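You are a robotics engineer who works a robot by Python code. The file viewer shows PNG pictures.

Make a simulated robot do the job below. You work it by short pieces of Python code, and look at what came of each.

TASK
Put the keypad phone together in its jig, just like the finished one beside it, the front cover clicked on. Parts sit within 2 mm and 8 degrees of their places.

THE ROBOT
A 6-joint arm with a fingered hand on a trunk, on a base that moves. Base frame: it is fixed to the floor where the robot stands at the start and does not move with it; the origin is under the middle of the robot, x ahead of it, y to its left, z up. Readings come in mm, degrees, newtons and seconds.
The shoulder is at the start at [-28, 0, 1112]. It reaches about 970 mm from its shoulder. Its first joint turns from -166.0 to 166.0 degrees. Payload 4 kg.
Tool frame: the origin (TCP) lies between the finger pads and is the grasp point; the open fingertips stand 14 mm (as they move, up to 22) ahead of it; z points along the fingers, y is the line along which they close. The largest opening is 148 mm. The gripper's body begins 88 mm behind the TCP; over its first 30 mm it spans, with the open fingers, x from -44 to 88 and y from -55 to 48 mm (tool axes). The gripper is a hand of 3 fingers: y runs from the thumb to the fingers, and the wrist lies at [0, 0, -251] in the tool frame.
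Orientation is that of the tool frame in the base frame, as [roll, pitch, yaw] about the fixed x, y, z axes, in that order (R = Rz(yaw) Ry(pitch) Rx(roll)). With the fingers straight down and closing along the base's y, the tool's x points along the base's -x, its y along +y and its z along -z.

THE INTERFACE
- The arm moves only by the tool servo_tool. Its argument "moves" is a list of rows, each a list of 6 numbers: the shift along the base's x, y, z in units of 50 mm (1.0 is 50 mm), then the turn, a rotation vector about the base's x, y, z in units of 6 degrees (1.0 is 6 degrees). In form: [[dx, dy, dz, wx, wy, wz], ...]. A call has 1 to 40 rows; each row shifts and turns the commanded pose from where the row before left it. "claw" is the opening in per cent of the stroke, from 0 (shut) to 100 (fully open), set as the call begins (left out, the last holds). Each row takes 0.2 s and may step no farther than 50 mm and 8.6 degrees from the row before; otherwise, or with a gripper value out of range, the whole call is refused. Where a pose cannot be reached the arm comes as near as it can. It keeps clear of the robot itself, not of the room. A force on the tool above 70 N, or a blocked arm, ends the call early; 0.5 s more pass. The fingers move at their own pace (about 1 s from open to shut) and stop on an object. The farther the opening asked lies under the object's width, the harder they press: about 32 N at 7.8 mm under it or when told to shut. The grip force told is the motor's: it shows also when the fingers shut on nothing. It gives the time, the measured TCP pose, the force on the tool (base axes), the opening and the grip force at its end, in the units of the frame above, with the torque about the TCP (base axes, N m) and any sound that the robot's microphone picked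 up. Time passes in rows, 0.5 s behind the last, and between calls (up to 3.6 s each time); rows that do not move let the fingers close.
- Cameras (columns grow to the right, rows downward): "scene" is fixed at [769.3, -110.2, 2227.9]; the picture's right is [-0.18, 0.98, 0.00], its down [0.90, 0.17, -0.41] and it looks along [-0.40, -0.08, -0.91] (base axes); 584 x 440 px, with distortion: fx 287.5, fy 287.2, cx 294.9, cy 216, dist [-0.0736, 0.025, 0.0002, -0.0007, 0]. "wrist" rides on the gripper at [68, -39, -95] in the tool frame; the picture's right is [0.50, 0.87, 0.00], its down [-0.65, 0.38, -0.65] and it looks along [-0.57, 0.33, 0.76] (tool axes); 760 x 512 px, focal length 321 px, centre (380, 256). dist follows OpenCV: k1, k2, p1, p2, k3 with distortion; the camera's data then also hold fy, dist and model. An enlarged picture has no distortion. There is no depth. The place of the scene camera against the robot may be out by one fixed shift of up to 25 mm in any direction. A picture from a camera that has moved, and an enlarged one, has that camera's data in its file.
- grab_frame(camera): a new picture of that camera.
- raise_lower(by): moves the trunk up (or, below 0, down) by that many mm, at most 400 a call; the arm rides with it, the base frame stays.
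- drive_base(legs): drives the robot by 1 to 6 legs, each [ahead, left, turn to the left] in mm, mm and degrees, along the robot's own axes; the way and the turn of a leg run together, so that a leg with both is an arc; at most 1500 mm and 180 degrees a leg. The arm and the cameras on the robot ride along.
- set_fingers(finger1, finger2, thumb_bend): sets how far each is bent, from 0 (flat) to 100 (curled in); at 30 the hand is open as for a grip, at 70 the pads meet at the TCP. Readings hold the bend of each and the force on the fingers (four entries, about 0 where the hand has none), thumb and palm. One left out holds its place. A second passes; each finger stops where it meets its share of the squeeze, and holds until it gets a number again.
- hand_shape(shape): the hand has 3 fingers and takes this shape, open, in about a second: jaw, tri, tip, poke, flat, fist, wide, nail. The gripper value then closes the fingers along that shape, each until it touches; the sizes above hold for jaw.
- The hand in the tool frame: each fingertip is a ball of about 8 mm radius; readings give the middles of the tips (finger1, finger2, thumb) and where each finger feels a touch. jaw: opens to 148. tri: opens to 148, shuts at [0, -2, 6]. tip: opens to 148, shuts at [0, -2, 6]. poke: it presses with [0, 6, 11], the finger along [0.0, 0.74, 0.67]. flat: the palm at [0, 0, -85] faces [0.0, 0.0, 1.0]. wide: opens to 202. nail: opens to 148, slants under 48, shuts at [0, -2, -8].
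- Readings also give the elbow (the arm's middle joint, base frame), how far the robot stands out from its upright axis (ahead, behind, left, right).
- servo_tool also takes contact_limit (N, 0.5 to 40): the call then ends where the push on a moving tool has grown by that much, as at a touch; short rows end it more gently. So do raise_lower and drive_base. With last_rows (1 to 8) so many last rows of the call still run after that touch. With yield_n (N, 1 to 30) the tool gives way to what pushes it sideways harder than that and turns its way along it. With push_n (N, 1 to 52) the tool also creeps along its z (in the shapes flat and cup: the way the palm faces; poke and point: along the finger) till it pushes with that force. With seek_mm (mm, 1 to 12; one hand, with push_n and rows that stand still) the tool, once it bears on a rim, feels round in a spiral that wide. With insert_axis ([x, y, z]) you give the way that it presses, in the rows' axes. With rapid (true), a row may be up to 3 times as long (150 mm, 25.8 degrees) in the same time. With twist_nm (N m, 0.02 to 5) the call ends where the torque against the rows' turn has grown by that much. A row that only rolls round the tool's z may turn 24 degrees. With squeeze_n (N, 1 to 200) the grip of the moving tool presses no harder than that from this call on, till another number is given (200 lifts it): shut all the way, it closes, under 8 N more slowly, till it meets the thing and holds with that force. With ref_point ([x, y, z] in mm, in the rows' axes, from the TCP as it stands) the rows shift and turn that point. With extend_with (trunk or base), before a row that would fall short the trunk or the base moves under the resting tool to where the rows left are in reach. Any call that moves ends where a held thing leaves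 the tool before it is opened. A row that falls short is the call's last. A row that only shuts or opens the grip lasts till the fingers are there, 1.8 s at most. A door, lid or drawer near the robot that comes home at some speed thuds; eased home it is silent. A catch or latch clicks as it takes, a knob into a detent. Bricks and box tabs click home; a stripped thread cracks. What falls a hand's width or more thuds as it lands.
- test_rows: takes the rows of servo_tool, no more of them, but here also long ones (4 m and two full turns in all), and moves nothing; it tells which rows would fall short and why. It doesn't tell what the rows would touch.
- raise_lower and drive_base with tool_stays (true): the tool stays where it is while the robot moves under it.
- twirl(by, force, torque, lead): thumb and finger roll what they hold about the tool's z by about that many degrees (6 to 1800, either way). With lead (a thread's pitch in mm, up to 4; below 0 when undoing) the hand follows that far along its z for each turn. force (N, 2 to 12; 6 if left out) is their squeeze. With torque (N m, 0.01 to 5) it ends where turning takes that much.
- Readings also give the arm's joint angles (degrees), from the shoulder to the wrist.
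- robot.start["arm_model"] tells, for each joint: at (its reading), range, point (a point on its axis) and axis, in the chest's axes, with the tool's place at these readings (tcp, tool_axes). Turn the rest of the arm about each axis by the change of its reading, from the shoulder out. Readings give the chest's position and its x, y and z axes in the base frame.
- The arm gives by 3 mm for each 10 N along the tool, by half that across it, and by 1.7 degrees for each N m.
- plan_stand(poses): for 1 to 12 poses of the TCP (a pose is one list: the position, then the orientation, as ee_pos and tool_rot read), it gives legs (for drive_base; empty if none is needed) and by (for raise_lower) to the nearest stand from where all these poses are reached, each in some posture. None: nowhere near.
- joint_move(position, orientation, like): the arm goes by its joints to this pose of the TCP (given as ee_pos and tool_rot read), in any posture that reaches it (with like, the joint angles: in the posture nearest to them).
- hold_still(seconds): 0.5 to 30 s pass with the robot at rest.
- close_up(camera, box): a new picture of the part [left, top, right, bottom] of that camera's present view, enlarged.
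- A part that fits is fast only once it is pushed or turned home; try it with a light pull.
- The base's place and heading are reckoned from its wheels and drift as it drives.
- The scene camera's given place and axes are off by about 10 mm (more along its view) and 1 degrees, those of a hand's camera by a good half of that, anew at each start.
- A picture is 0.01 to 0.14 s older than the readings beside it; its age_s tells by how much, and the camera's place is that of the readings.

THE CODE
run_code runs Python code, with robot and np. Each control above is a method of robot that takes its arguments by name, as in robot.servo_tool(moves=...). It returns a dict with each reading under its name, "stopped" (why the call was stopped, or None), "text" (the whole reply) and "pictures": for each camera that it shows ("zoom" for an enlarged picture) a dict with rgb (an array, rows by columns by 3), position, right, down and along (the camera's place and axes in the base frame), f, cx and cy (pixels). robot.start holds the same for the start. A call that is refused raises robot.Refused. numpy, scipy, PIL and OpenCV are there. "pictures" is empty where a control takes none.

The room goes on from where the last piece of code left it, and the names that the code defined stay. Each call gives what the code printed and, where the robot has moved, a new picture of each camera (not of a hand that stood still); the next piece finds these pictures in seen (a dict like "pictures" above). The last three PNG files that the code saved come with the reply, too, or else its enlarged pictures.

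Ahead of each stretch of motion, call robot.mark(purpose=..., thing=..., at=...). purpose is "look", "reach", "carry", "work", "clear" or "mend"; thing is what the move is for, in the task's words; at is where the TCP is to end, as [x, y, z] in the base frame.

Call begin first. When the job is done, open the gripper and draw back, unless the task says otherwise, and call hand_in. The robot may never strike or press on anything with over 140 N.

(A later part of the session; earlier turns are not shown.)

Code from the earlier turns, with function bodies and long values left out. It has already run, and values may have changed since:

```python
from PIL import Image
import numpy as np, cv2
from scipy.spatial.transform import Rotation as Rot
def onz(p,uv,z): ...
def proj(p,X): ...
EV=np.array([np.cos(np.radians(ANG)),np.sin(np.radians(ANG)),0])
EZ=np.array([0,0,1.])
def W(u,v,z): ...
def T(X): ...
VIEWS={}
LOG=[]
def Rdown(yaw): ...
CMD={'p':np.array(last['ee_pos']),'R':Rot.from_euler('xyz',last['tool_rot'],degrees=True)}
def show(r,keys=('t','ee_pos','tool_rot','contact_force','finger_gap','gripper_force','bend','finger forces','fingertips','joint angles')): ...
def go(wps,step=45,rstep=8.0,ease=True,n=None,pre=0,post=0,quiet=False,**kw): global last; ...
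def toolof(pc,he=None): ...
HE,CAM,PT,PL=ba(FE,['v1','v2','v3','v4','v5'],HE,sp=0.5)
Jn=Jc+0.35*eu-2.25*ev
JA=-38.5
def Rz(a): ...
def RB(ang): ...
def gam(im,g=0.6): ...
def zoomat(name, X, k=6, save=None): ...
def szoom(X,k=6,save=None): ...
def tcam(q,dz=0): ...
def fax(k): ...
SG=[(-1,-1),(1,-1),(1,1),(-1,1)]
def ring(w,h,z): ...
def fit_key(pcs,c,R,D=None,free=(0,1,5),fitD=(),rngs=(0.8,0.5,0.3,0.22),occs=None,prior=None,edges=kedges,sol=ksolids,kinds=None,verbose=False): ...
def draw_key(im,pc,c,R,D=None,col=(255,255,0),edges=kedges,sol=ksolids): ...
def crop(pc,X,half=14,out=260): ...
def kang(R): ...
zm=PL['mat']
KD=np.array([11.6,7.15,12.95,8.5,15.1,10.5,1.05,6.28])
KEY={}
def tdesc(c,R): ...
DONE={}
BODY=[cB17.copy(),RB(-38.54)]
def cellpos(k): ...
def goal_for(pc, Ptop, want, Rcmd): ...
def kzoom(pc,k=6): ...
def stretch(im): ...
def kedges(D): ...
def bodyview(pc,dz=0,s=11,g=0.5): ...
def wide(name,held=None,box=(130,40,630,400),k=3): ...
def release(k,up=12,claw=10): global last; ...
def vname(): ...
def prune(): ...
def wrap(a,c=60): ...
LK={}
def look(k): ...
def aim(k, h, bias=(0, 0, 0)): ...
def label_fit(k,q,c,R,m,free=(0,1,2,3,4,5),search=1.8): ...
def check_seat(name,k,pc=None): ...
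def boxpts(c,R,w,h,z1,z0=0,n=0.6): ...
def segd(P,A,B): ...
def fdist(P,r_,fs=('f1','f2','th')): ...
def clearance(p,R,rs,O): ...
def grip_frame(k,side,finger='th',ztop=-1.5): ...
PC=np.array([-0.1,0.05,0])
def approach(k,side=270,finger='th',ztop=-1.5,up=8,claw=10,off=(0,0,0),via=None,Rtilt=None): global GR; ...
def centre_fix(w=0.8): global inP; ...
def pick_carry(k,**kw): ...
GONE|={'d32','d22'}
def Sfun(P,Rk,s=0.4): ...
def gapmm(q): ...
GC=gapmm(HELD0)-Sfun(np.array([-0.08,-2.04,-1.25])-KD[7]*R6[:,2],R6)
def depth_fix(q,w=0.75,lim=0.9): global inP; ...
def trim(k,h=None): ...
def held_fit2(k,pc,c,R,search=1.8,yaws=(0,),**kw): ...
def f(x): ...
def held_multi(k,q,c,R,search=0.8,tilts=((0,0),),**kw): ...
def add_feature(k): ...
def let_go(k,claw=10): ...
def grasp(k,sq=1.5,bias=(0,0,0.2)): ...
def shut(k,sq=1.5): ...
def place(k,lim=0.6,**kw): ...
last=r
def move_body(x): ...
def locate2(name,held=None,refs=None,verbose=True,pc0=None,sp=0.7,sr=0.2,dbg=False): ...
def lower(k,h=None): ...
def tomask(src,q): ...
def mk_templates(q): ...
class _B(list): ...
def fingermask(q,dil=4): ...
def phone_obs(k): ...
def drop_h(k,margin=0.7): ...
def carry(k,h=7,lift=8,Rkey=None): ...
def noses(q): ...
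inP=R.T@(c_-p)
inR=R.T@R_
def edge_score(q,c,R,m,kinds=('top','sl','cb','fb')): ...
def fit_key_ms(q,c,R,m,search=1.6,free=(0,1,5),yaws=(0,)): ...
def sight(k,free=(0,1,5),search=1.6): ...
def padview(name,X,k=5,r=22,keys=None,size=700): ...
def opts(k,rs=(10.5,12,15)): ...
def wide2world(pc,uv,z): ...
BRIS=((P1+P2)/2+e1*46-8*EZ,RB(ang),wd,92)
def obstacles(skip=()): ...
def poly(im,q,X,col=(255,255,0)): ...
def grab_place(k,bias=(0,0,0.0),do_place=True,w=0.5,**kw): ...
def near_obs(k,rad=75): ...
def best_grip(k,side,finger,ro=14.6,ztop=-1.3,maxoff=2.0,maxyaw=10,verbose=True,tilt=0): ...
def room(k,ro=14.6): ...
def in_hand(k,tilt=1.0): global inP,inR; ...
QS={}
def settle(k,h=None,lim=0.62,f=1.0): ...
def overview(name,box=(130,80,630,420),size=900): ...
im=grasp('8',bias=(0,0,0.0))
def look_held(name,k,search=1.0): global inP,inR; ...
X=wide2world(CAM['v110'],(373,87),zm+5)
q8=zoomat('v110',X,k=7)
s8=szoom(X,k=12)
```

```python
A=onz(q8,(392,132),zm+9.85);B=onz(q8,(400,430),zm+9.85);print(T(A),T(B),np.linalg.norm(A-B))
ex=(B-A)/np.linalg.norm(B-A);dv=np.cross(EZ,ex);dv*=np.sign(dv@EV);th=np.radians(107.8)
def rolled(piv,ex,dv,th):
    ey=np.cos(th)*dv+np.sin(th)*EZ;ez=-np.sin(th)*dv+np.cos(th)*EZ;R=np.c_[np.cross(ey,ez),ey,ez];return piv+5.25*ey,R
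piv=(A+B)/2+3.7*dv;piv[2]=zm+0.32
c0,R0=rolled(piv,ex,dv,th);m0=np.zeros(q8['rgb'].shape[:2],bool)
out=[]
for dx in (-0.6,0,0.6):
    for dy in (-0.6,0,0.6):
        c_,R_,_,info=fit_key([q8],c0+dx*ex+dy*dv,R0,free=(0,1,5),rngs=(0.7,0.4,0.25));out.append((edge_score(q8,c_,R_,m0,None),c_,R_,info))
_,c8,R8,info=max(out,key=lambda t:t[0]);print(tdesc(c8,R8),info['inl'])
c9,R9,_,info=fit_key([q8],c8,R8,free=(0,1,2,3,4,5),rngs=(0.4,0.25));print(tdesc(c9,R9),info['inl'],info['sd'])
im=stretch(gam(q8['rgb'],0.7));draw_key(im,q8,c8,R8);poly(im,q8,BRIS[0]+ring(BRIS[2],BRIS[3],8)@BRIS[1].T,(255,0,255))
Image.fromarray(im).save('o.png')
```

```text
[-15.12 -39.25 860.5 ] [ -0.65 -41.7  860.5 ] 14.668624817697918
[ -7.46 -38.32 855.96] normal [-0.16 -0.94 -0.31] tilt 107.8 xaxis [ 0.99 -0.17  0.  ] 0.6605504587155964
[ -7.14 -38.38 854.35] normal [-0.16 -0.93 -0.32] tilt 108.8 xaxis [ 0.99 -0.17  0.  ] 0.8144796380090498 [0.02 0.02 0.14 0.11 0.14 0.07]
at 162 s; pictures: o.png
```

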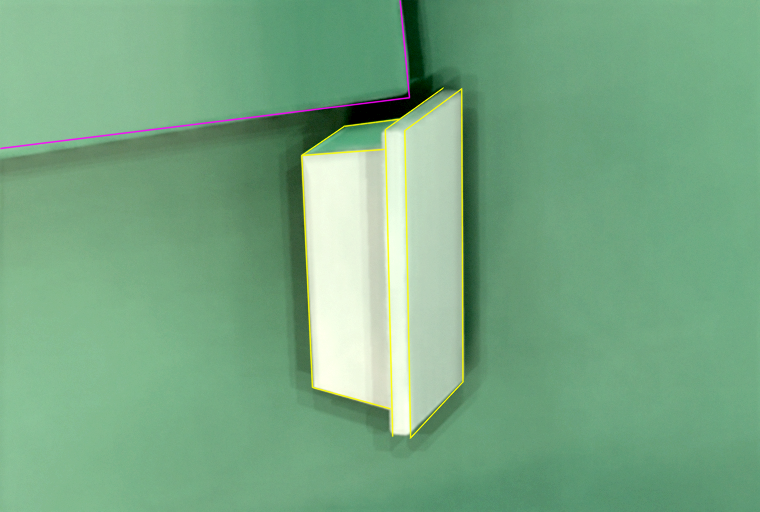

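```python
def path_room(wps,rs=(11,15.3),O=None,n=6):
    O=O or obstacles(())+[('keys',boxpts(BODY[0]+BODY[1]@[0,-25,0],BODY[1],50,74,6.4,n=2))]
    P=[(CMD['p'],CMD['R'])]+wps;out=[]
    for (p0,R0),(p1,R1) in zip(P[:-1],P[1:]):
        out.append(min(clearance(p0+a*(p1-p0),(Rot.from_rotvec(a*(R1*R0.inv()).as_rotvec())*R0).as_matrix(),rs,O) for a in np.linspace(0,1,n)[1:]))
    return out
KEY['8']=(c8,R8);GONE.add('k8')
dv=-R8[:,2]*[1,1,0];dv/=np.linalg.norm(dv);edge=c8+R8@[0,5.25,0];print(T(edge))
Rd=Rdown(70.2);TIPB=fax('f2')[0]*16.8+[0,0,0.9]
pc_=edge+0.3*dv-Rd.apply(TIPB);print(T(pc_))
wps=[(W(8,-52,897),Rdown(38)),(W(-13,-53,884),Rdown(63)),(pc_+6*EZ,Rd)]
print(path_room(wps))
robot.mark(purpose='mend',thing='key 8',at=list(pc_))
r=go(wps,step=25,claw=10)
n=vname();prune();pc=wide(n,'8',box=(100,60,660,460));q=zoomat(n,c8,k=8)
qq=crop(q,c8,13,600);im=stretch(gam(qq['rgb'],0.7));im2=im.copy();draw_key(im2,qq,c8,R8);Image.fromarray(np.hstack([im,im2])).save('o.png')
```

```text
[ -7.73 -39.9  860.96]
[-18.55 -52.42 861.86]
[(11.7, 'keys'), (10.9, 'jig'), (5.9, '8')]
stopped: None | T [-19.53 -53.81 868.3 ] | t: 163.9 | ee_pos: [709.9, -30.7, 868.3] | tool_rot: [179.9, -0.4, 70.3] | contact_force: [-0.5, -0.5, 1.1] | finger_gap: 14.4 | gripper_force: 0.0 | bend: [72.0, 71.0, 59.0] | finger forces: [0.0, 0.1, 0.1, 0.0, 0.0, 0.0] | fingertips: [[12.1, 8.4, -8.2], [-13.0, 7.1, -8.0], [0.1, -15.4, -8.5]] | joint angles: [20.9, 26.1, 0.0, 116.6, 6.8, 29.5, -6.6]
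  cmd-meas [ 0.45 -1.65 -0.44]
v111 5 marks (0 body, 0 screen) 13 objs; px err 0.3 tool-cmd [0.36 0.12 0.56] rot [0.23 0.24 0.07] body moved
at 164 s; pictures: scene, wrist, o.png
```

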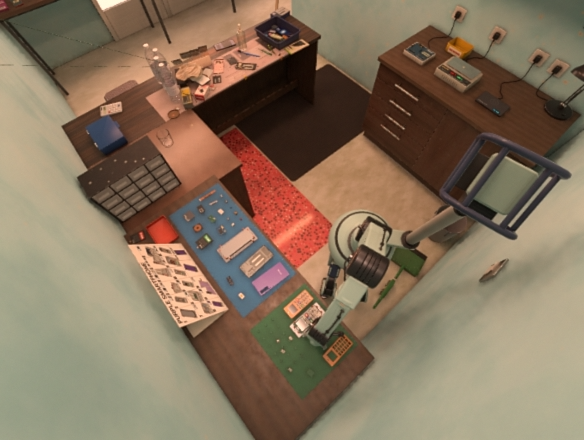

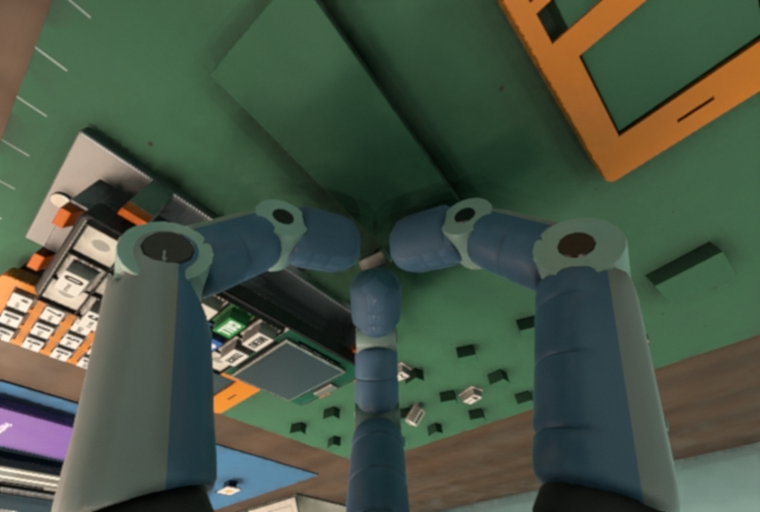

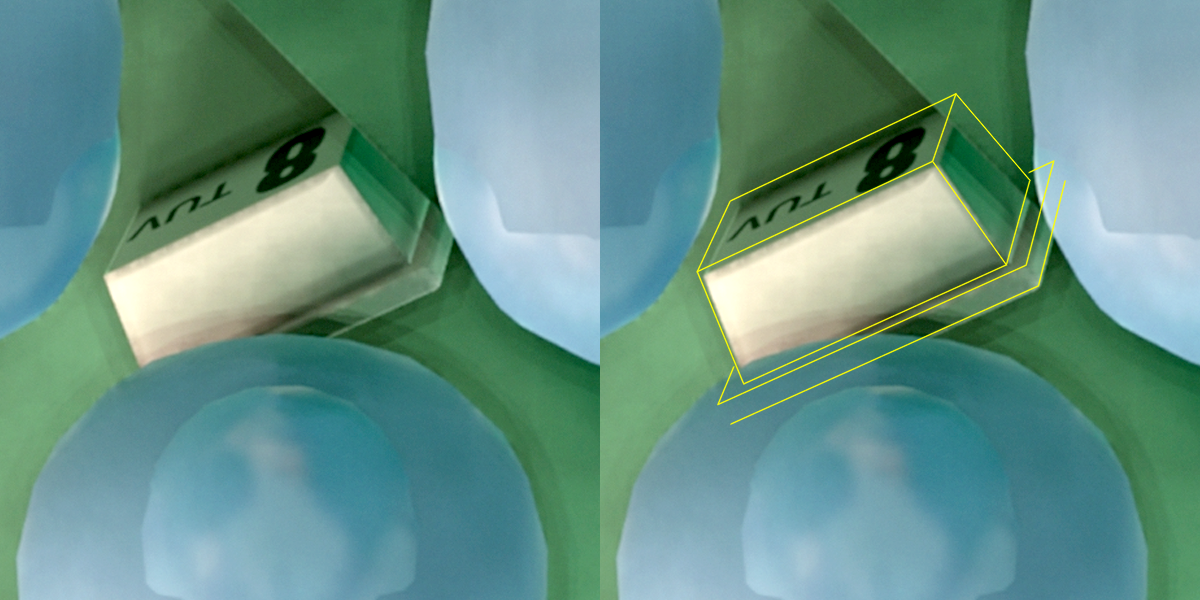

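```python
c8,R8,_,info=fit_key([q],c8,R8,free=(0,1,5),occs=[fingermask(q,dil=8)],rngs=(0.5,0.3,0.22));print(tdesc(c8,R8),info['inl'])
dv=-R8[:,2]*[1,1,0];dv/=np.linalg.norm(dv);edge=c8+R8@[0,5.25,0]
tg=goal_for(pc,edge+0.3*dv,TIPB,Rd)
dz=(CMD['p']-tg)[2]
r=go([(tg+0.4*dz*EZ,Rd),(tg+0.1*dz*EZ,Rd),(tg,Rd)],n=3,ease=False,quiet=True);show(r,('t','contact_force','finger forces','fingertips'))
n=vname();pc=wide(n,'8',box=(100,60,660,460));p,R=toolof(pc);print('edge in tool',R.T@(edge-p),TIPB);q=zoomat(n,c8,k=8)
qq=crop(q,c8,13,600);im=stretch(gam(qq['rgb'],0.7));im2=im.copy();draw_key(im2,qq,c8,R8);Image.fromarray(np.hstack([im,im2])).save('o.png')
```

```text
[ -7.58 -38.03 855.96] normal [-0.15 -0.94 -0.31] tilt 107.8 xaxis [ 0.99 -0.16  0.  ] 0.7341772151898734
stopped: None | T [-19.07 -52.01 863.1 ] | t: 164.8 | contact_force: [0.5, -0.8, 0.2] | finger forces: [0.0, 0.4, 0.1, 0.0, 0.0, 0.0] | fingertips: [[12.1, 8.4, -8.2], [-13.0, 7.1, -8.0], [0.1, -15.4, -8.5]]
  >> touch: [-, [-14.3, 8.0, 0.8], -]
v112 5 marks (0 body, 0 screen) 12 objs; px err 0.23 tool-cmd [1.05 0.1  0.61] rot [0.21 0.28 0.16] body moved 
edge in tool [-13.75   8.4    0.96] [-14.55   8.4    0.9 ]
at 165 s; pictures: scene, wrist, o.png
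```

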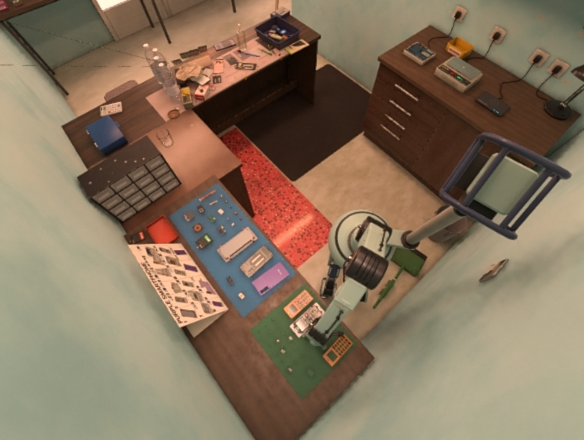

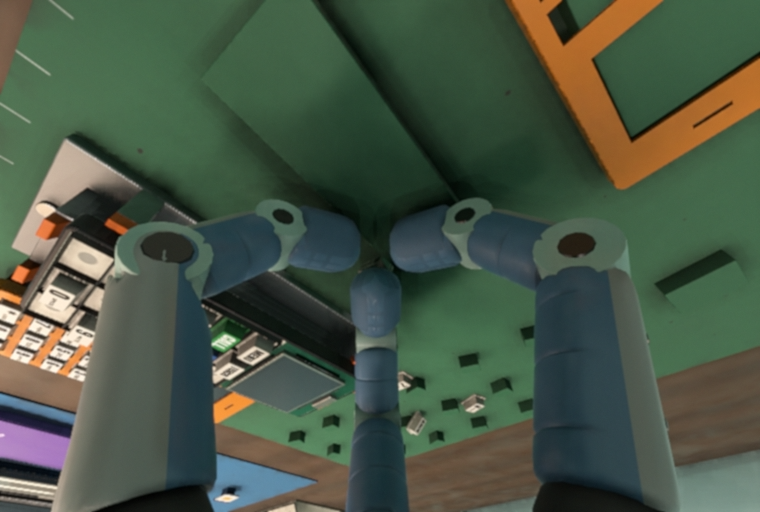

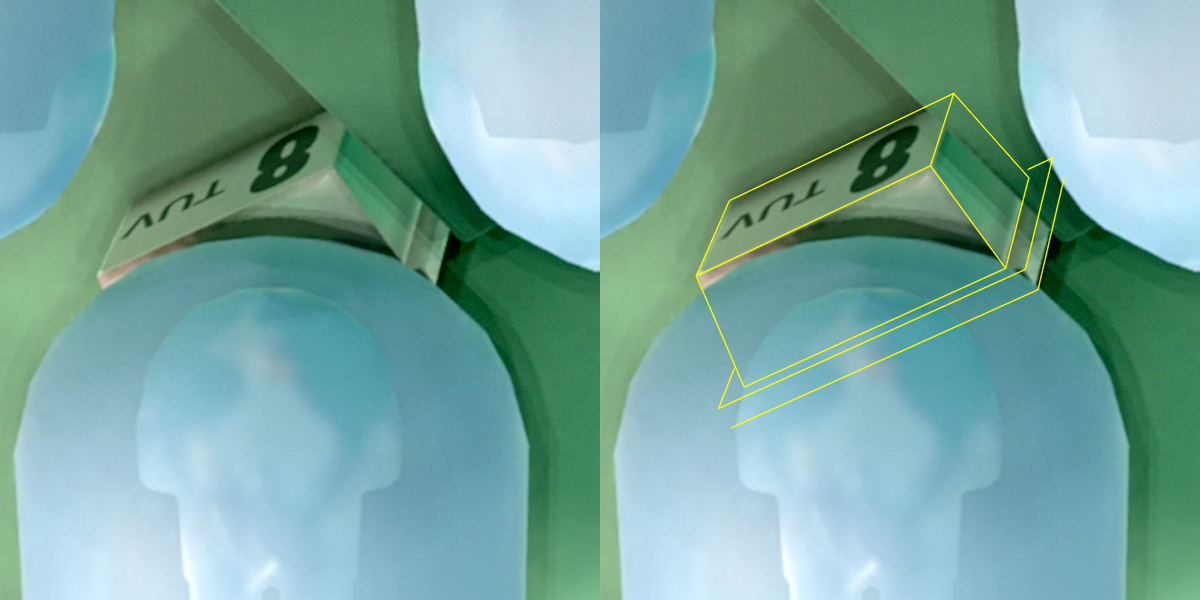

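```python
p0=CMD['p'].copy();piv=c8+R8@[0,-5.25,0];cU=piv+5.6*dv;cU[2]=zm;RU=np.c_[np.cross(dv,EZ),dv,EZ]
pre=cU+(KD[7]+8-1.4)*EZ
arc=[(1.5,-0.15),(3.5,-0.12),(5.5,-0.22),(7.5,-0.7),(9.5,-1.35),(12,-1.4),(15,-1.0)]
P=[p0+s*dv+z*EZ for s,z in arc];P+=[(P[-1]+pre)/2+0.7*EZ,pre]
robot.mark(purpose='mend',thing='key 8',at=list(pre))
def go_pts(P,**kw):
    global last
    pp=CMD['p'];rows=[]
    for x in P: rows.append([float(a) for a in (x-pp)/50]+[0,0,0]);pp=x
    r=robot.servo_tool(moves=rows,**kw);last=r
    CMD['p']=pp.copy() if not r['stopped'] else np.array(r['ee_pos'],float)
    show(r,('t','contact_force','finger_gap','finger forces'));return r
r=go_pts(P)
n=vname();pc=wide(n,'8',box=(100,60,660,460));q=zoomat(n,cU+3*EZ,k=6)
im=stretch(gam(q['rgb'],0.8));draw_key(im,q,cU,RU);Image.fromarray(im).save('o.png')
```

```text
stopped: None | T [ -4.75 -31.65 863.9 ] | t: 167.0 | contact_force: [1.0, -0.2, 0.9] | finger_gap: 15.4 | finger forces: [0.0, 0.8, 0.1, 0.0, 0.0, 0.0]
  >> touch: [-, [-35.6, 11.3, -13.6], -]
v113 4 marks (1 body, 4 screen) 12 objs; px err 0.35 tool-cmd [ 1.89  0.22 -0.12] rot [0.29 0.38 0.16] body moved [0.47 0.33 0.01]
at 167 s; pictures: scene, wrist, o.png
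```

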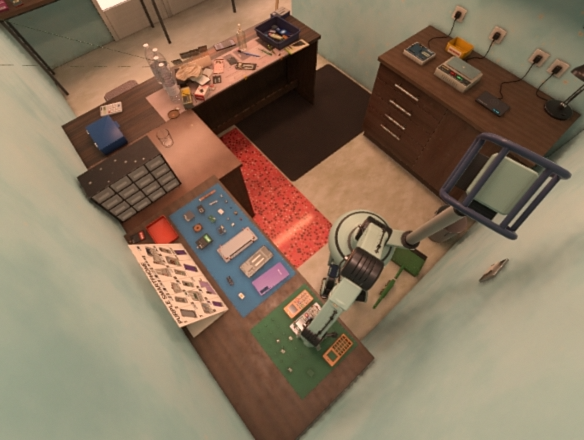

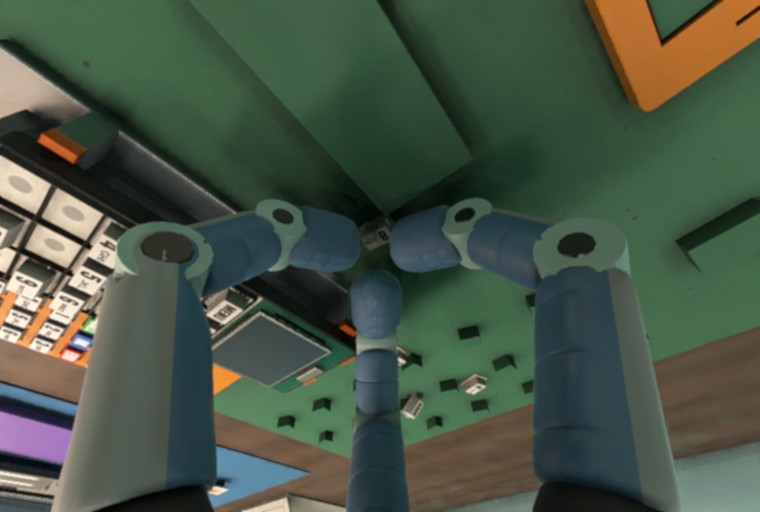

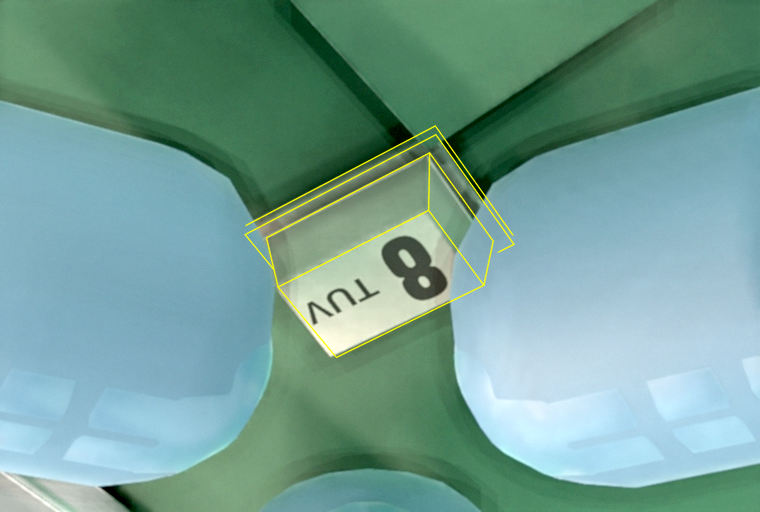

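```python
p,R=toolof(pc);Xc=p+R@[-35.6,11.3,-13.6];print('touch at',T(Xc),'in jig frame',RB(JA).T@(Xc-Jn), 'body',T(BODY[0]),kang(BODY[1]))
KEY['8']=(cU,RU);m=fingermask(q,dil=8);c_,R_,info=fit_key_ms(q,cU,RU,m,search=0.8);KEY['8']=(c_,R_);print(T(c_),wrap(kang(R_)+39.5))
print([(n_,clearance(p,R,(15.3,),[(n_,P_)])[0]) for n_,P_ in near_obs('8')])
z=zoomat('v113',Xc,k=4);im=gam(z['rgb'],0.7).copy();u=proj(z,Xc);cv2.circle(im,tuple(map(int,u)),4,(255,255,0),1)
s=szoom(Xc,k=12);Image.fromarray(np.hstack([im,cv2.resize(s['rgb'],(680,512))])).save('o.png')
```

```text
touch at [ 25.23  -8.   876.77] in jig frame [-32.14  58.81   5.77] body [ 59.11 -64.55 878.39] -38.54128217335325
edge score 279 runner-up 188
[ -6.18 -31.05 850.65] -9.988388266852326
[('jig', -6.5), ('bodyriser', 7.0)]
at 167 s; pictures: o.png
```

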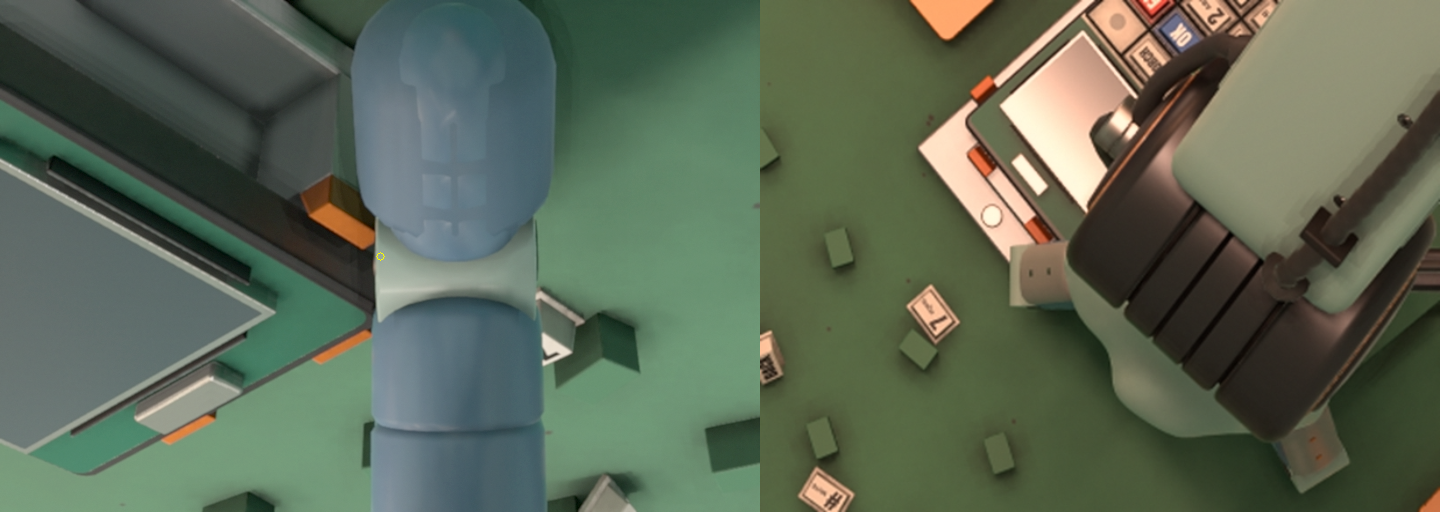

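```python
def fdist(P,r_,fs=('f1','f2','th')):
    d=np.full(len(P),99.)
    for kk in fs:
        er,_=fax(kk);z=np.array([0,0,1.]);A=er*(r_+2.2)-8*z;B=er*(r_+21.5)-14*z;C=er*(r_+41)-42*z
        d=np.minimum(d,np.minimum(segd(P,A,B)-9.3,segd(P,B,C)-9.3))
    return d
def jigpts():
    J=(Jn+1.1*EV)*[1,1,0]+zm*EZ;RJ=RB(JA);P=[boxpts(BODY[0]*[1,1,0]+zm*EZ,BODY[1],54,130.5,29,19,n=1.0),boxpts(J,RJ,54,130,20,n=1.5)]
    for a,b in SG: P+=[boxpts(J+RJ@[a*29.8,b*53.3,0],RJ,5,8.4,26,n=0.8),boxpts(J+RJ@[a*12.5,b*68,0],RJ,13,5,26,n=0.8)]
    return np.vstack(P)
_obs1=obstacles
def obstacles(skip=()): return [o for o in _obs1(skip) if o[0]!='jig']+[('jig',jigpts())]
k='8';print([(n_,clearance(p,R,(15.3,),[(n_,P_)])[0]) for n_,P_ in near_obs('8')])
gg=best_grip(k,180,'f1',maxyaw=5,maxoff=1.6,ro=15.3,ztop=-1.6)
def set_goal(k,side,finger,ztop,off,Rtilt):
    global GR
    g,Rg,want,yaw=grip_frame(k,side,finger,ztop);GR=dict(k=k,want=want+PC+np.array(off,float),R=Rtilt*Rg,finger=finger,side=side)
set_goal(k,**gg);im=sight(k,search=0.8);room(k,15.3);Image.fromarray(im).save('o.png')
```

```text
[('bodyriser', 7.1), ('jig', -1.2)]
8 180 f1 yaw 71 turn [-0.  -0.   1.8] off [ 0.3 -1.6  0. ] room (1.9, 'jig') to key 2.7
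v114 4 marks (1 body, 4 screen) 12 objs; px err 0.28 tool-cmd [ 1.91  0.19 -0.04] rot [0.32 0.38 0.14] body moved [0.15 0.04 0.04]
edge score 270 runner-up 192
key moved in map [0.05 0.03 0.  ] -0.06 inl 0.86 top in tool [1.56 0.25 6.57]
room (1.8, 'jig')
at 167 s; pictures: o.png
```

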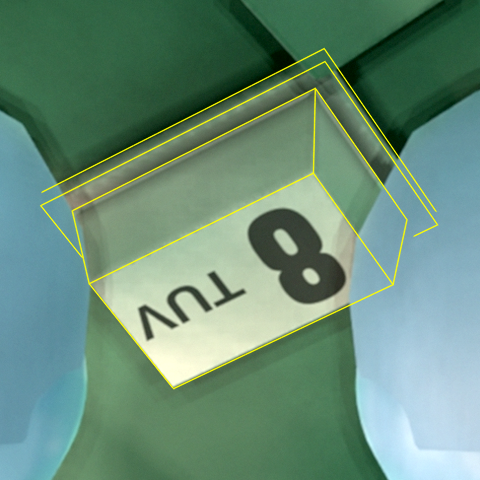

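```python
move_body(-np.array([0.67,0.05,0.03]));B0=[BODY[0].copy(),BODY[1].copy()]
k='8';GR['want']=GR['want']+[0,0.3,0];room(k,15.3)
c,R=KEY[k];tg=goal_for(GR['pc'],c+KD[7]*EZ,GR['want'],GR['R']);robot.mark(purpose='reach',thing='key 8',at=list(tg));dz=(CMD['p']-tg)[2]
r=go([(tg+0.75*dz*EZ,GR['R']),(tg+0.3*dz*EZ,GR['R']),(tg,GR['R'])],n=3,ease=False,quiet=True);show(r,('t','contact_force','finger forces'))
if r['stopped'] or max(r['finger forces'])>0.6: print('TOUCH before closing')
else:
    im=shut(k);Image.fromarray(im).save('o.png');print(inR)
```

```text
room (1.1, 'jig')
stopped: None | T [ -8.82 -30.34 855.7 ] | t: 168.0 | contact_force: [0.3, 0.0, 0.8] | finger forces: [0.0, 0.0, 0.0, 0.1, 0.1, 0.1]
stopped: None | T [ -8.68 -30.35 856.1 ] | t: 168.9 | contact_force: [0.2, -0.8, 1.0] | finger_gap: 6.7 | finger forces: [1.7, 1.3, 0.1, 0.0, 1.6, 0.1] | fingertips: [[9.7, 6.1, -8.0], [-9.7, 6.2, -7.9], [0.0, -11.4, -8.5]]
  >> touch: [[4.8, 3.0, -0.5], [-6.5, 0.2, 0.0], [-2.8, -6.7, 0.1]]
v115 2 marks (0 body, 0 screen) 10 objs; px err 0.46 tool-cmd [ 1.55 -0.38  0.67] rot [0.31 0.18 0.23] body moved 
1.26 ncc 0.95 label shift [-0.21  0.03] 1.5; edge inl 0.96; change [-0.22 -0.1   0.  ] [-0.99  0.14  1.05] moved [1.2 0.2 0. ] 1.1
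top in tool [ 0.27  0.45 -0.88] noses (314.0, 416.0) gap-S 0.54
[[-0.86 -0.51 -0.  ]
 [-0.51  0.86  0.02]
 [-0.    0.02 -1.  ]]
at 169 s; pictures: scene, wrist, o.png
```

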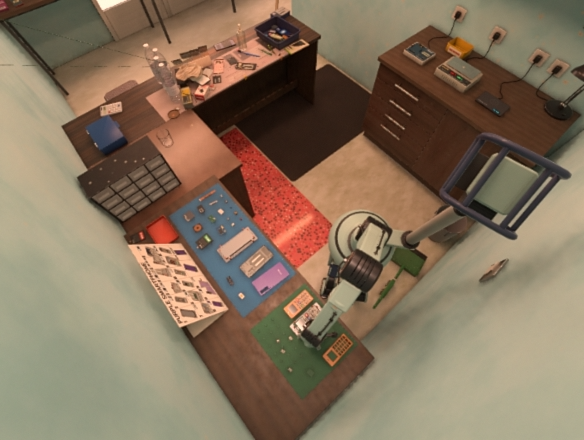

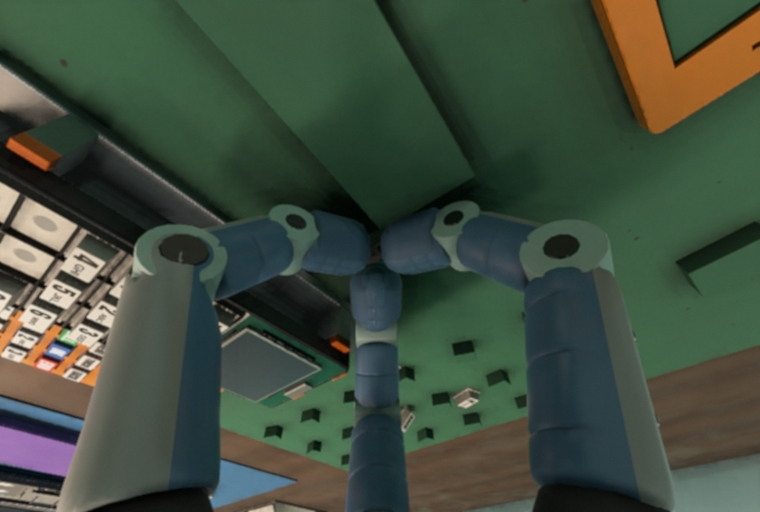

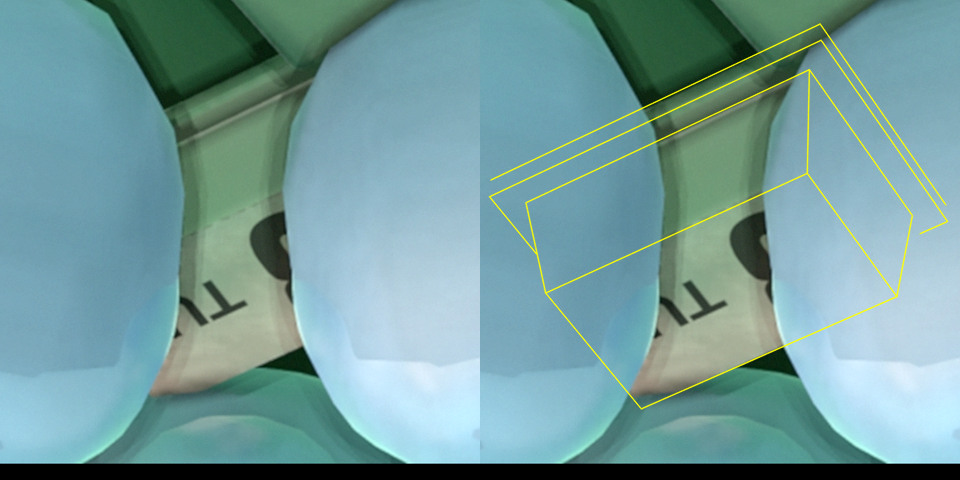

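```python
GR['g0']=-0.1;depth_fix(GR['qz'],w=0.7);place('8',lift=23)
```

```text
gap says dz -0.33 top in tool now [ 0.44  0.36 -1.11]
stopped: None | T [  61.9  -108.89  891.6 ] | t: 170.5 | contact_force: [0.3, 0.4, -0.3] | finger_gap: 6.8 | finger forces: [1.1, 1.0, 0.0, 0.1, 1.2, 0.1] | joint angles: [30.2, 16.3, 0.0, 131.4, 11.3, 24.5, -31.9]
  >> touch: [[4.9, 3.5, -1.7], [-6.7, -0.1, 0.1], [-3.2, -6.1, 0.1]]
v116 15 marks (2 body, 4 screen) 9 objs; px err 0.1 tool-cmd [ 1.72 -0.67  0.83] rot [0.1  0.07 0.39] body moved [-0.07 -0.06 -0.02]
1.23 ncc 0.96 label shift [0.   0.01] 0.8; edges  inl 0.96; change [0.08 0.07 0.  ] [ 0.66 -0.79  1.4 ] noses (313.0, 416.0)
key in cell [ 1.43 -0.38  8.23] yaw 1.17 tilt [-0.46 -0.73] top in tool [ 0.45  0.36 -1.11] gap-S 0.38
release height 3.3
stopped: None | T [  60.3  -108.53  888.3 ] | t: 171.3 | contact_force: [1.1, 0.0, -0.7] | finger forces: [1.1, 1.1, 0.1, 0.1, 1.3, 0.0]
  >> touch: [[4.0, 3.3, -0.1], [-6.3, -0.3, 0.2], [-2.9, -6.2, 0.1]]
v117 18 marks (3 body, 4 screen) 6 objs; px err 0.11 tool-cmd [ 1.3  -0.04  0.47] rot [0.17 0.26 0.06] body moved [ 0.01  0.07 -0.03]
1.24 ncc 0.96 label shift [0.01 0.02] -0.9; edges inl 0.96; change [ 0.09 -0.01  0.  ] [-0.03 -0.86 -0.61] noses (313.0, 416.0)
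key in cell [0.69 0.11 3.97] yaw -0.21 tilt [-1.37 -0.6 ] top in tool [ 0.46  0.35 -1.11] gap-S 0.38
NOT RELEASED
at 171 s; pictures: scene, wrist, o.png
```

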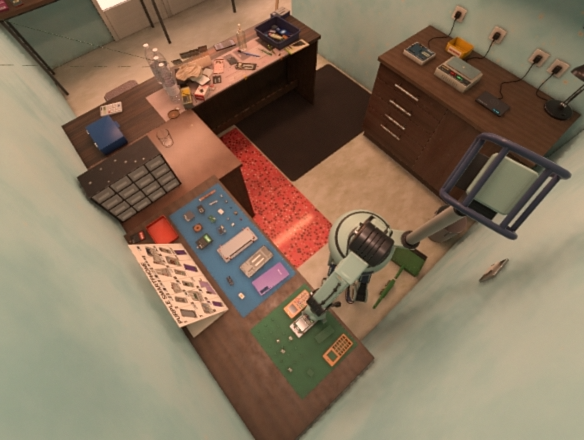

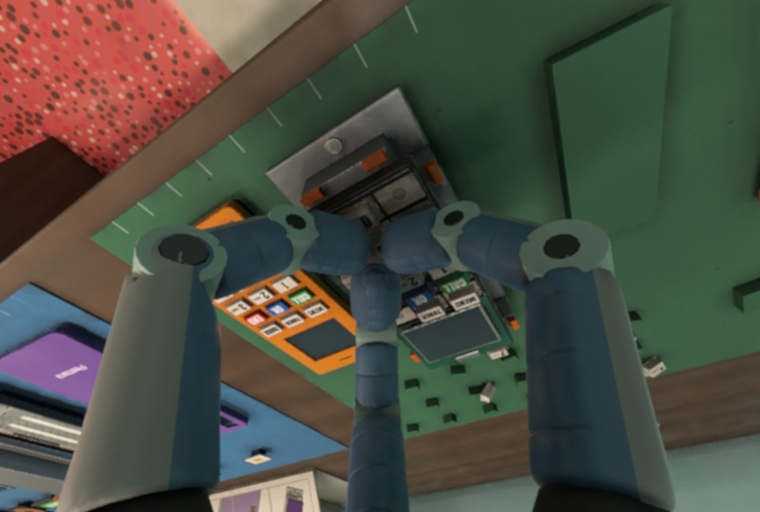

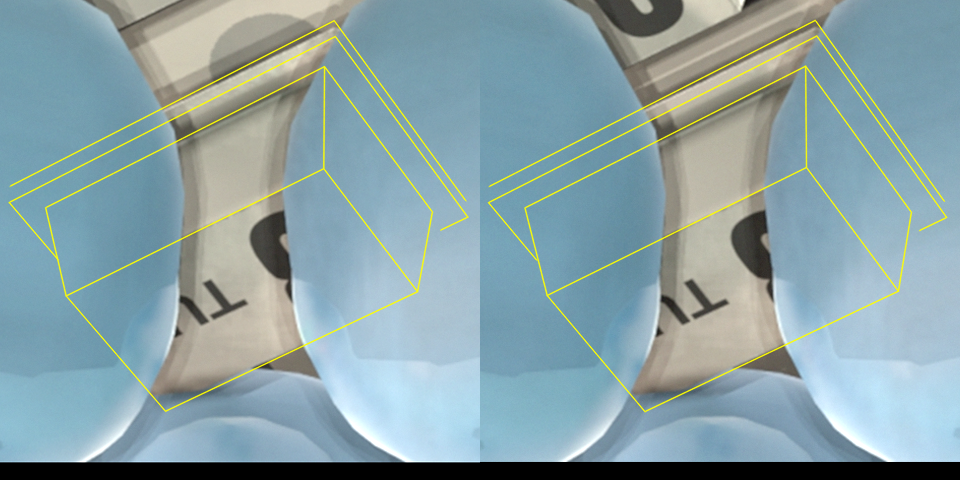

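```python
settle('8',3.2,f=0.8)
```

```text
stopped: None | T [  59.64 -108.82  886.4 ] | t: 171.8 | contact_force: [0.7, 0.8, -0.6] | finger forces: [1.1, 1.2, 0.0, 0.0, 1.2, 0.0]
  >> touch: [[4.9, 3.5, -0.4], [-6.7, -0.1, 0.0], [-3.5, -5.5, -0.3]]
v118 17 marks (2 body, 4 screen) 5 objs; px err 0.11 tool-cmd [1.73 0.16 0.26] rot [0.17 0.27 0.06] body moved [-0.   -0.01 -0.  ]
1.23 ncc 0.95 label shift [0.01 0.02] -0.5; edges inl 0.94; change [ 0.05 -0.01  0.  ] [-0.01 -0.46 -0.31] noses (314.0, 416.0)
key in cell [0.67 0.22 2.99] yaw -0.51 tilt [-1.82 -0.59] top in tool [ 0.46  0.35 -1.12] gap-S 0.3
NOT RELEASED
at 172 s; pictures: scene, wrist, o.png
```

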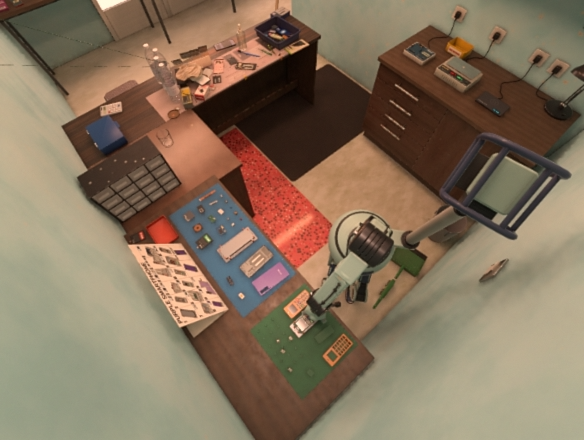

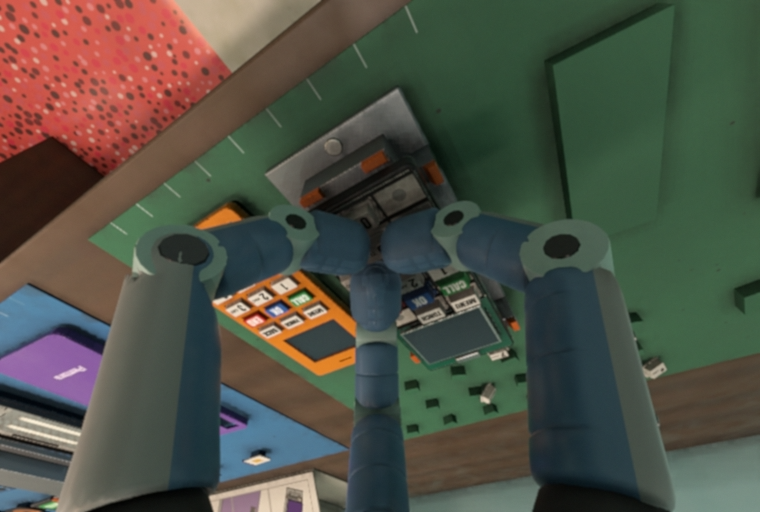

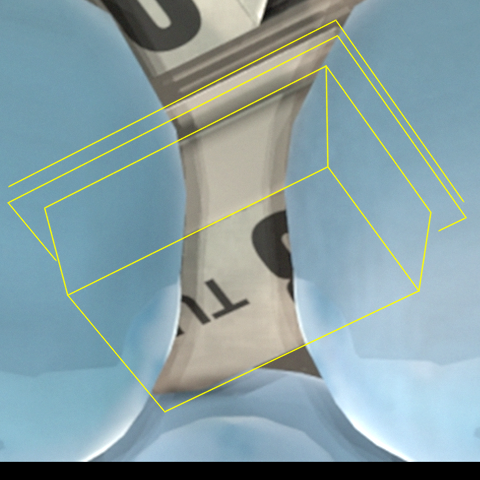

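```python
pc=LK['pc'];q=zoomat('v118',cellpos('0')+3*EZ,k=6);im=stretch(gam(q['rgb'],0.7))
for kk in ('0',): draw_key(im,q,*DONE[kk])
for cc in ('*','#','7'):
    poly(im,q,cellpos(cc)+ring(16,11.5,1.6)@BODY[1].T,(0,255,255))
draw_key(im,q,LK['c']-1.5*(LK['R'][:,2]-EZ),LK['R'],col=(255,0,255))
Image.fromarray(cv2.resize(im,None,fx=1.6,fy=1.6,interpolation=cv2.INTER_CUBIC)).save('o.png');print(BODY[1].T@(DONE['0'][0]-cellpos('0')))
```

```text
[0.38 0.32 0.  ]
at 172 s; pictures: o.png
```

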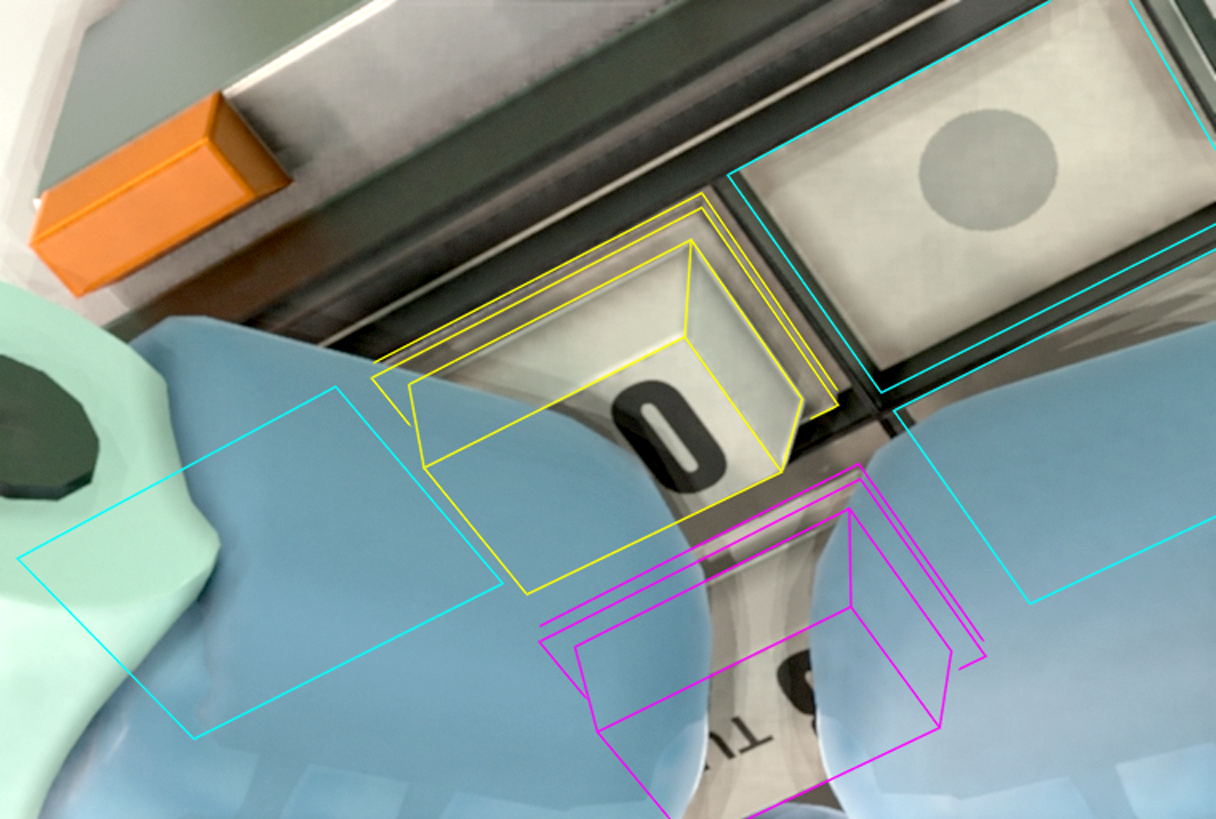

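```python
settle('8',3.0,f=0.95,lim=0.7)
```

```text
stopped: None | T [  59.2  -108.92  887.2 ] | t: 172.2 | contact_force: [0.0, -0.2, -0.1] | finger forces: [1.1, 1.1, 0.0, 0.0, 1.3, 0.0]
  >> touch: [[4.6, 4.0, -1.3], [-7.4, 0.7, -0.1], [-3.2, -6.1, -0.4]]
v119 18 marks (3 body, 4 screen) 5 objs; px err 0.12 tool-cmd [ 1.57 -0.38  0.24] rot [0.14 0.26 0.06] body moved [-0.01 -0.03  0.01]
1.23 ncc 0.95 label shift [0.01 0.02] -0.3; edges inl 0.96; change [0.02 0.02 0.  ] [ 0.13 -0.17 -0.19] noses (313.0, 416.0)
key in cell [-0.06 -0.46  2.98] yaw -0.71 tilt [-2.01 -0.74] top in tool [ 0.46  0.35 -1.12] gap-S 0.32
stopped: None | T [  58.01 -108.73  899.  ] | t: 173.6 | ee_pos: [618.2, -55.6, 899.0] | contact_force: [-0.7, 0.5, 0.1] | finger_gap: 14.1 | fingertips: [[13.0, 7.3, -8.0], [-13.3, 8.0, -7.9], [-0.1, -14.8, -8.0]]
v120 19 marks (4 body, 4 screen) 11 objs; px err 0.11 tool-cmd [ 1.25 -0.35  0.37] rot [0.09 0.28 0.07] body moved [-0.01 -0.01 -0.01]
SEAT 8 if flat: offset [ 0.51 -0.02] yaw 1.8 ncc 0.559 | free tilt [-0.89 13.19] ncc 0.98
at 174 s; pictures: scene, wrist, o.png
```

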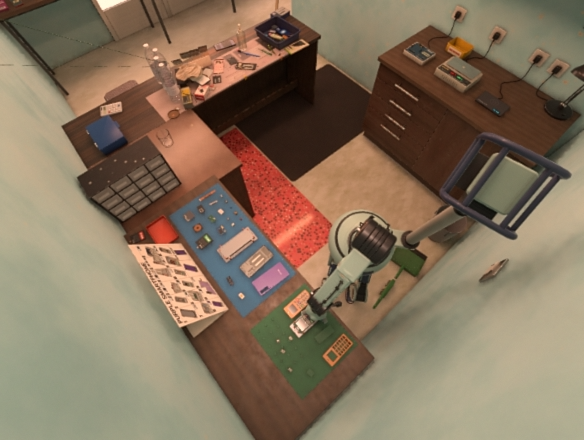

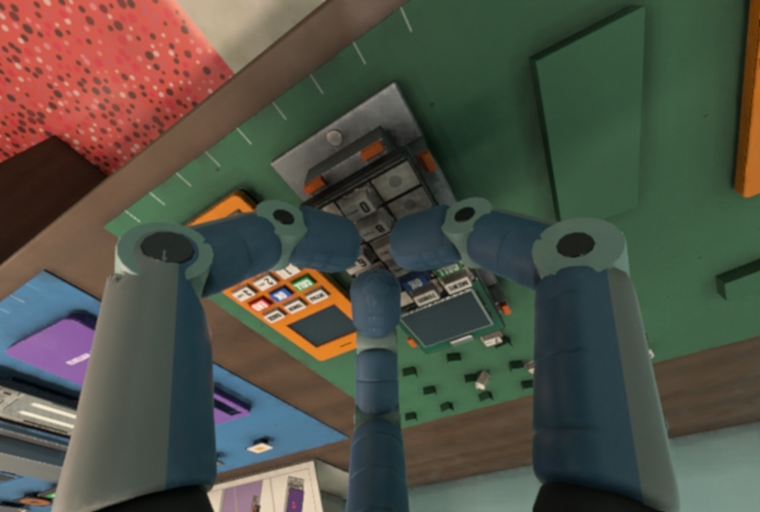

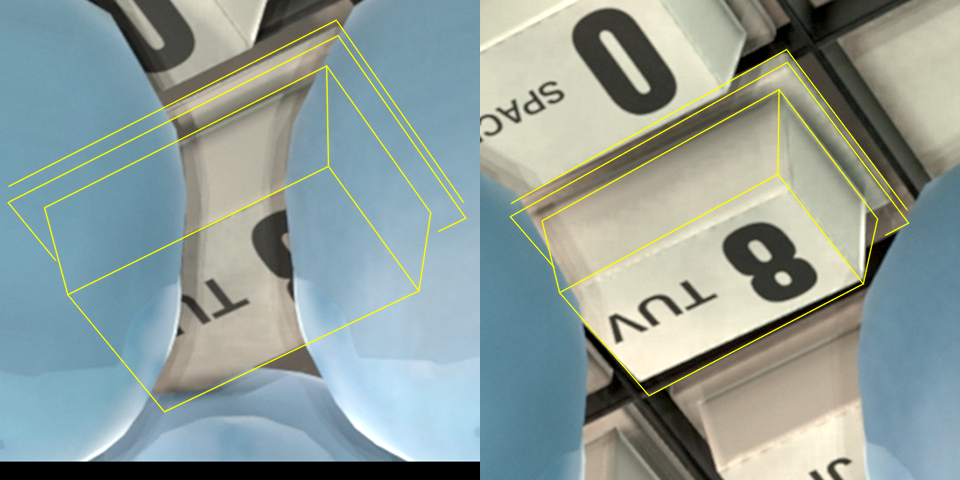

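```python
k='8';q=zoomat('v120',cellpos(k)+3*EZ,k=9);m=fingermask(q,dil=8)
(c1,R1),n1,(c2,R2),n2=label_fit(k,q,cellpos(k),BODY[1],m)
o=q['position'];ims=[]
# slide along the view ray till the lowest flange corner is on the floor, then refine on edges
def lowest(c,R): return min((c+R@[a*7.55,b*5.25,0])[2] for a,b in SG)-cellpos(k)[2]
d=c2+KD[7]*R2[:,2]-o;d/=d[2];c3=c2-d*lowest(c2,R2)
c4,R4,_,info=fit_key([q],c3,R2,free=(0,1,3,4,5),occs=[m],rngs=(0.4,0.25,0.2),kinds=('top','sl','cb','ft'))
d=c4-o;d/=d[2];c4=c4-d*lowest(c4,R4)
for c,R in ((c3,R2),(c4,R4)):
    print('base',BODY[1].T@(c-cellpos(k)),'tilt',np.degrees((BODY[1].T@R)[:2,2]),'yaw',kang(R)-kang(BODY[1]))
    print([np.round(BODY[1].T@(c+R@[a*7.55,b*5.25,0]-cellpos(k)),2) for a,b in SG])
qq=crop(q,cellpos(k)+3*EZ,11,700);im=stretch(gam(qq['rgb'],0.7));im2=im.copy();draw_key(im2,qq,c4,R4);poly(im2,qq,cellpos(k)+ring(16,11.5,1.6)@BODY[1].T,(0,255,255))
Image.fromarray(np.hstack([im,im2])).save('o.png')
```

```text
base [ 0.11 -2.17  1.4 ] tilt [-0.84 13.18] yaw -2.861607976371083
[array([-7.69, -6.95,  2.41]), array([ 7.39, -7.61,  2.79]), array([7.9 , 2.6 , 0.38]), array([-7.18,  3.26,  0.  ])]
base [ 0.05 -2.1   1.25] tilt [ 0.75 12.94] yaw -1.2169057004715853
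[array([-7.61, -7.04,  2.5 ]), array([ 7.49, -7.39,  2.37]), array([7.7 , 2.84, 0.  ]), array([-7.39,  3.18,  0.12])]
at 174 s; pictures: o.png
```

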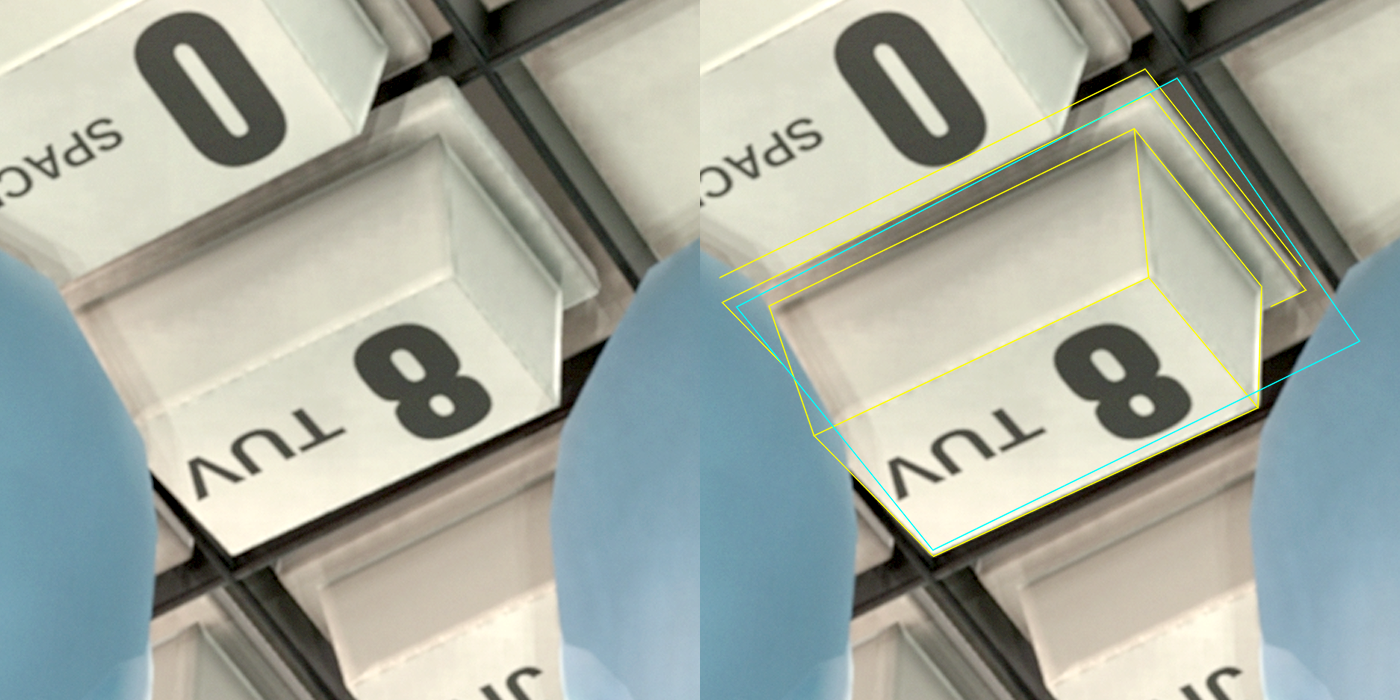

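```python
pc=CAM['v120'];TB_=fax('th')[0]*16.8+[0,0,0.9]
path=[(0.6,-5.0,13.5),(0.6,-7.8,9.6),(0.6,-7.3,8.4),(0.6,-6.0,7.8),(0.6,-4.6,7.35),(0.6,-3.2,7.0),(0.6,-2.4,7.0),(0.6,-2.2,11),(0.6,-1,25)]
P=[goal_for(pc,cellpos('8')+BODY[1]@np.array(x),TB_,CMD['R']) for x in path]
P=[(CMD['p']+P[0])/2+1.0*EZ]+P
robot.mark(purpose='mend',thing='key 8',at=list(P[-3]))
r=go_pts(P)
im=check_seat(vname(),'8');Image.fromarray(im).save('o.png')
```

```text
stopped: None | T [ 49.43 -94.55 905.2 ] | t: 176.0 | contact_force: [0.2, -0.7, -0.3] | finger_gap: 14.1 | finger forces: [0.0, 0.1, 0.0, 0.0, 0.0, 0.1]
v121 17 marks (6 body, 3 screen) 9 objs; px err 0.14 tool-cmd [ 0.69 -0.38  0.38] rot [0.1  0.27 0.08] body moved [0.01 0.03 0.01]
SEAT 8 if flat: offset [-0.07  0.34] yaw 0.1 ncc 0.993 | free tilt [0.11 0.09] ncc 0.993
at 176 s; pictures: scene, wrist, o.png
```

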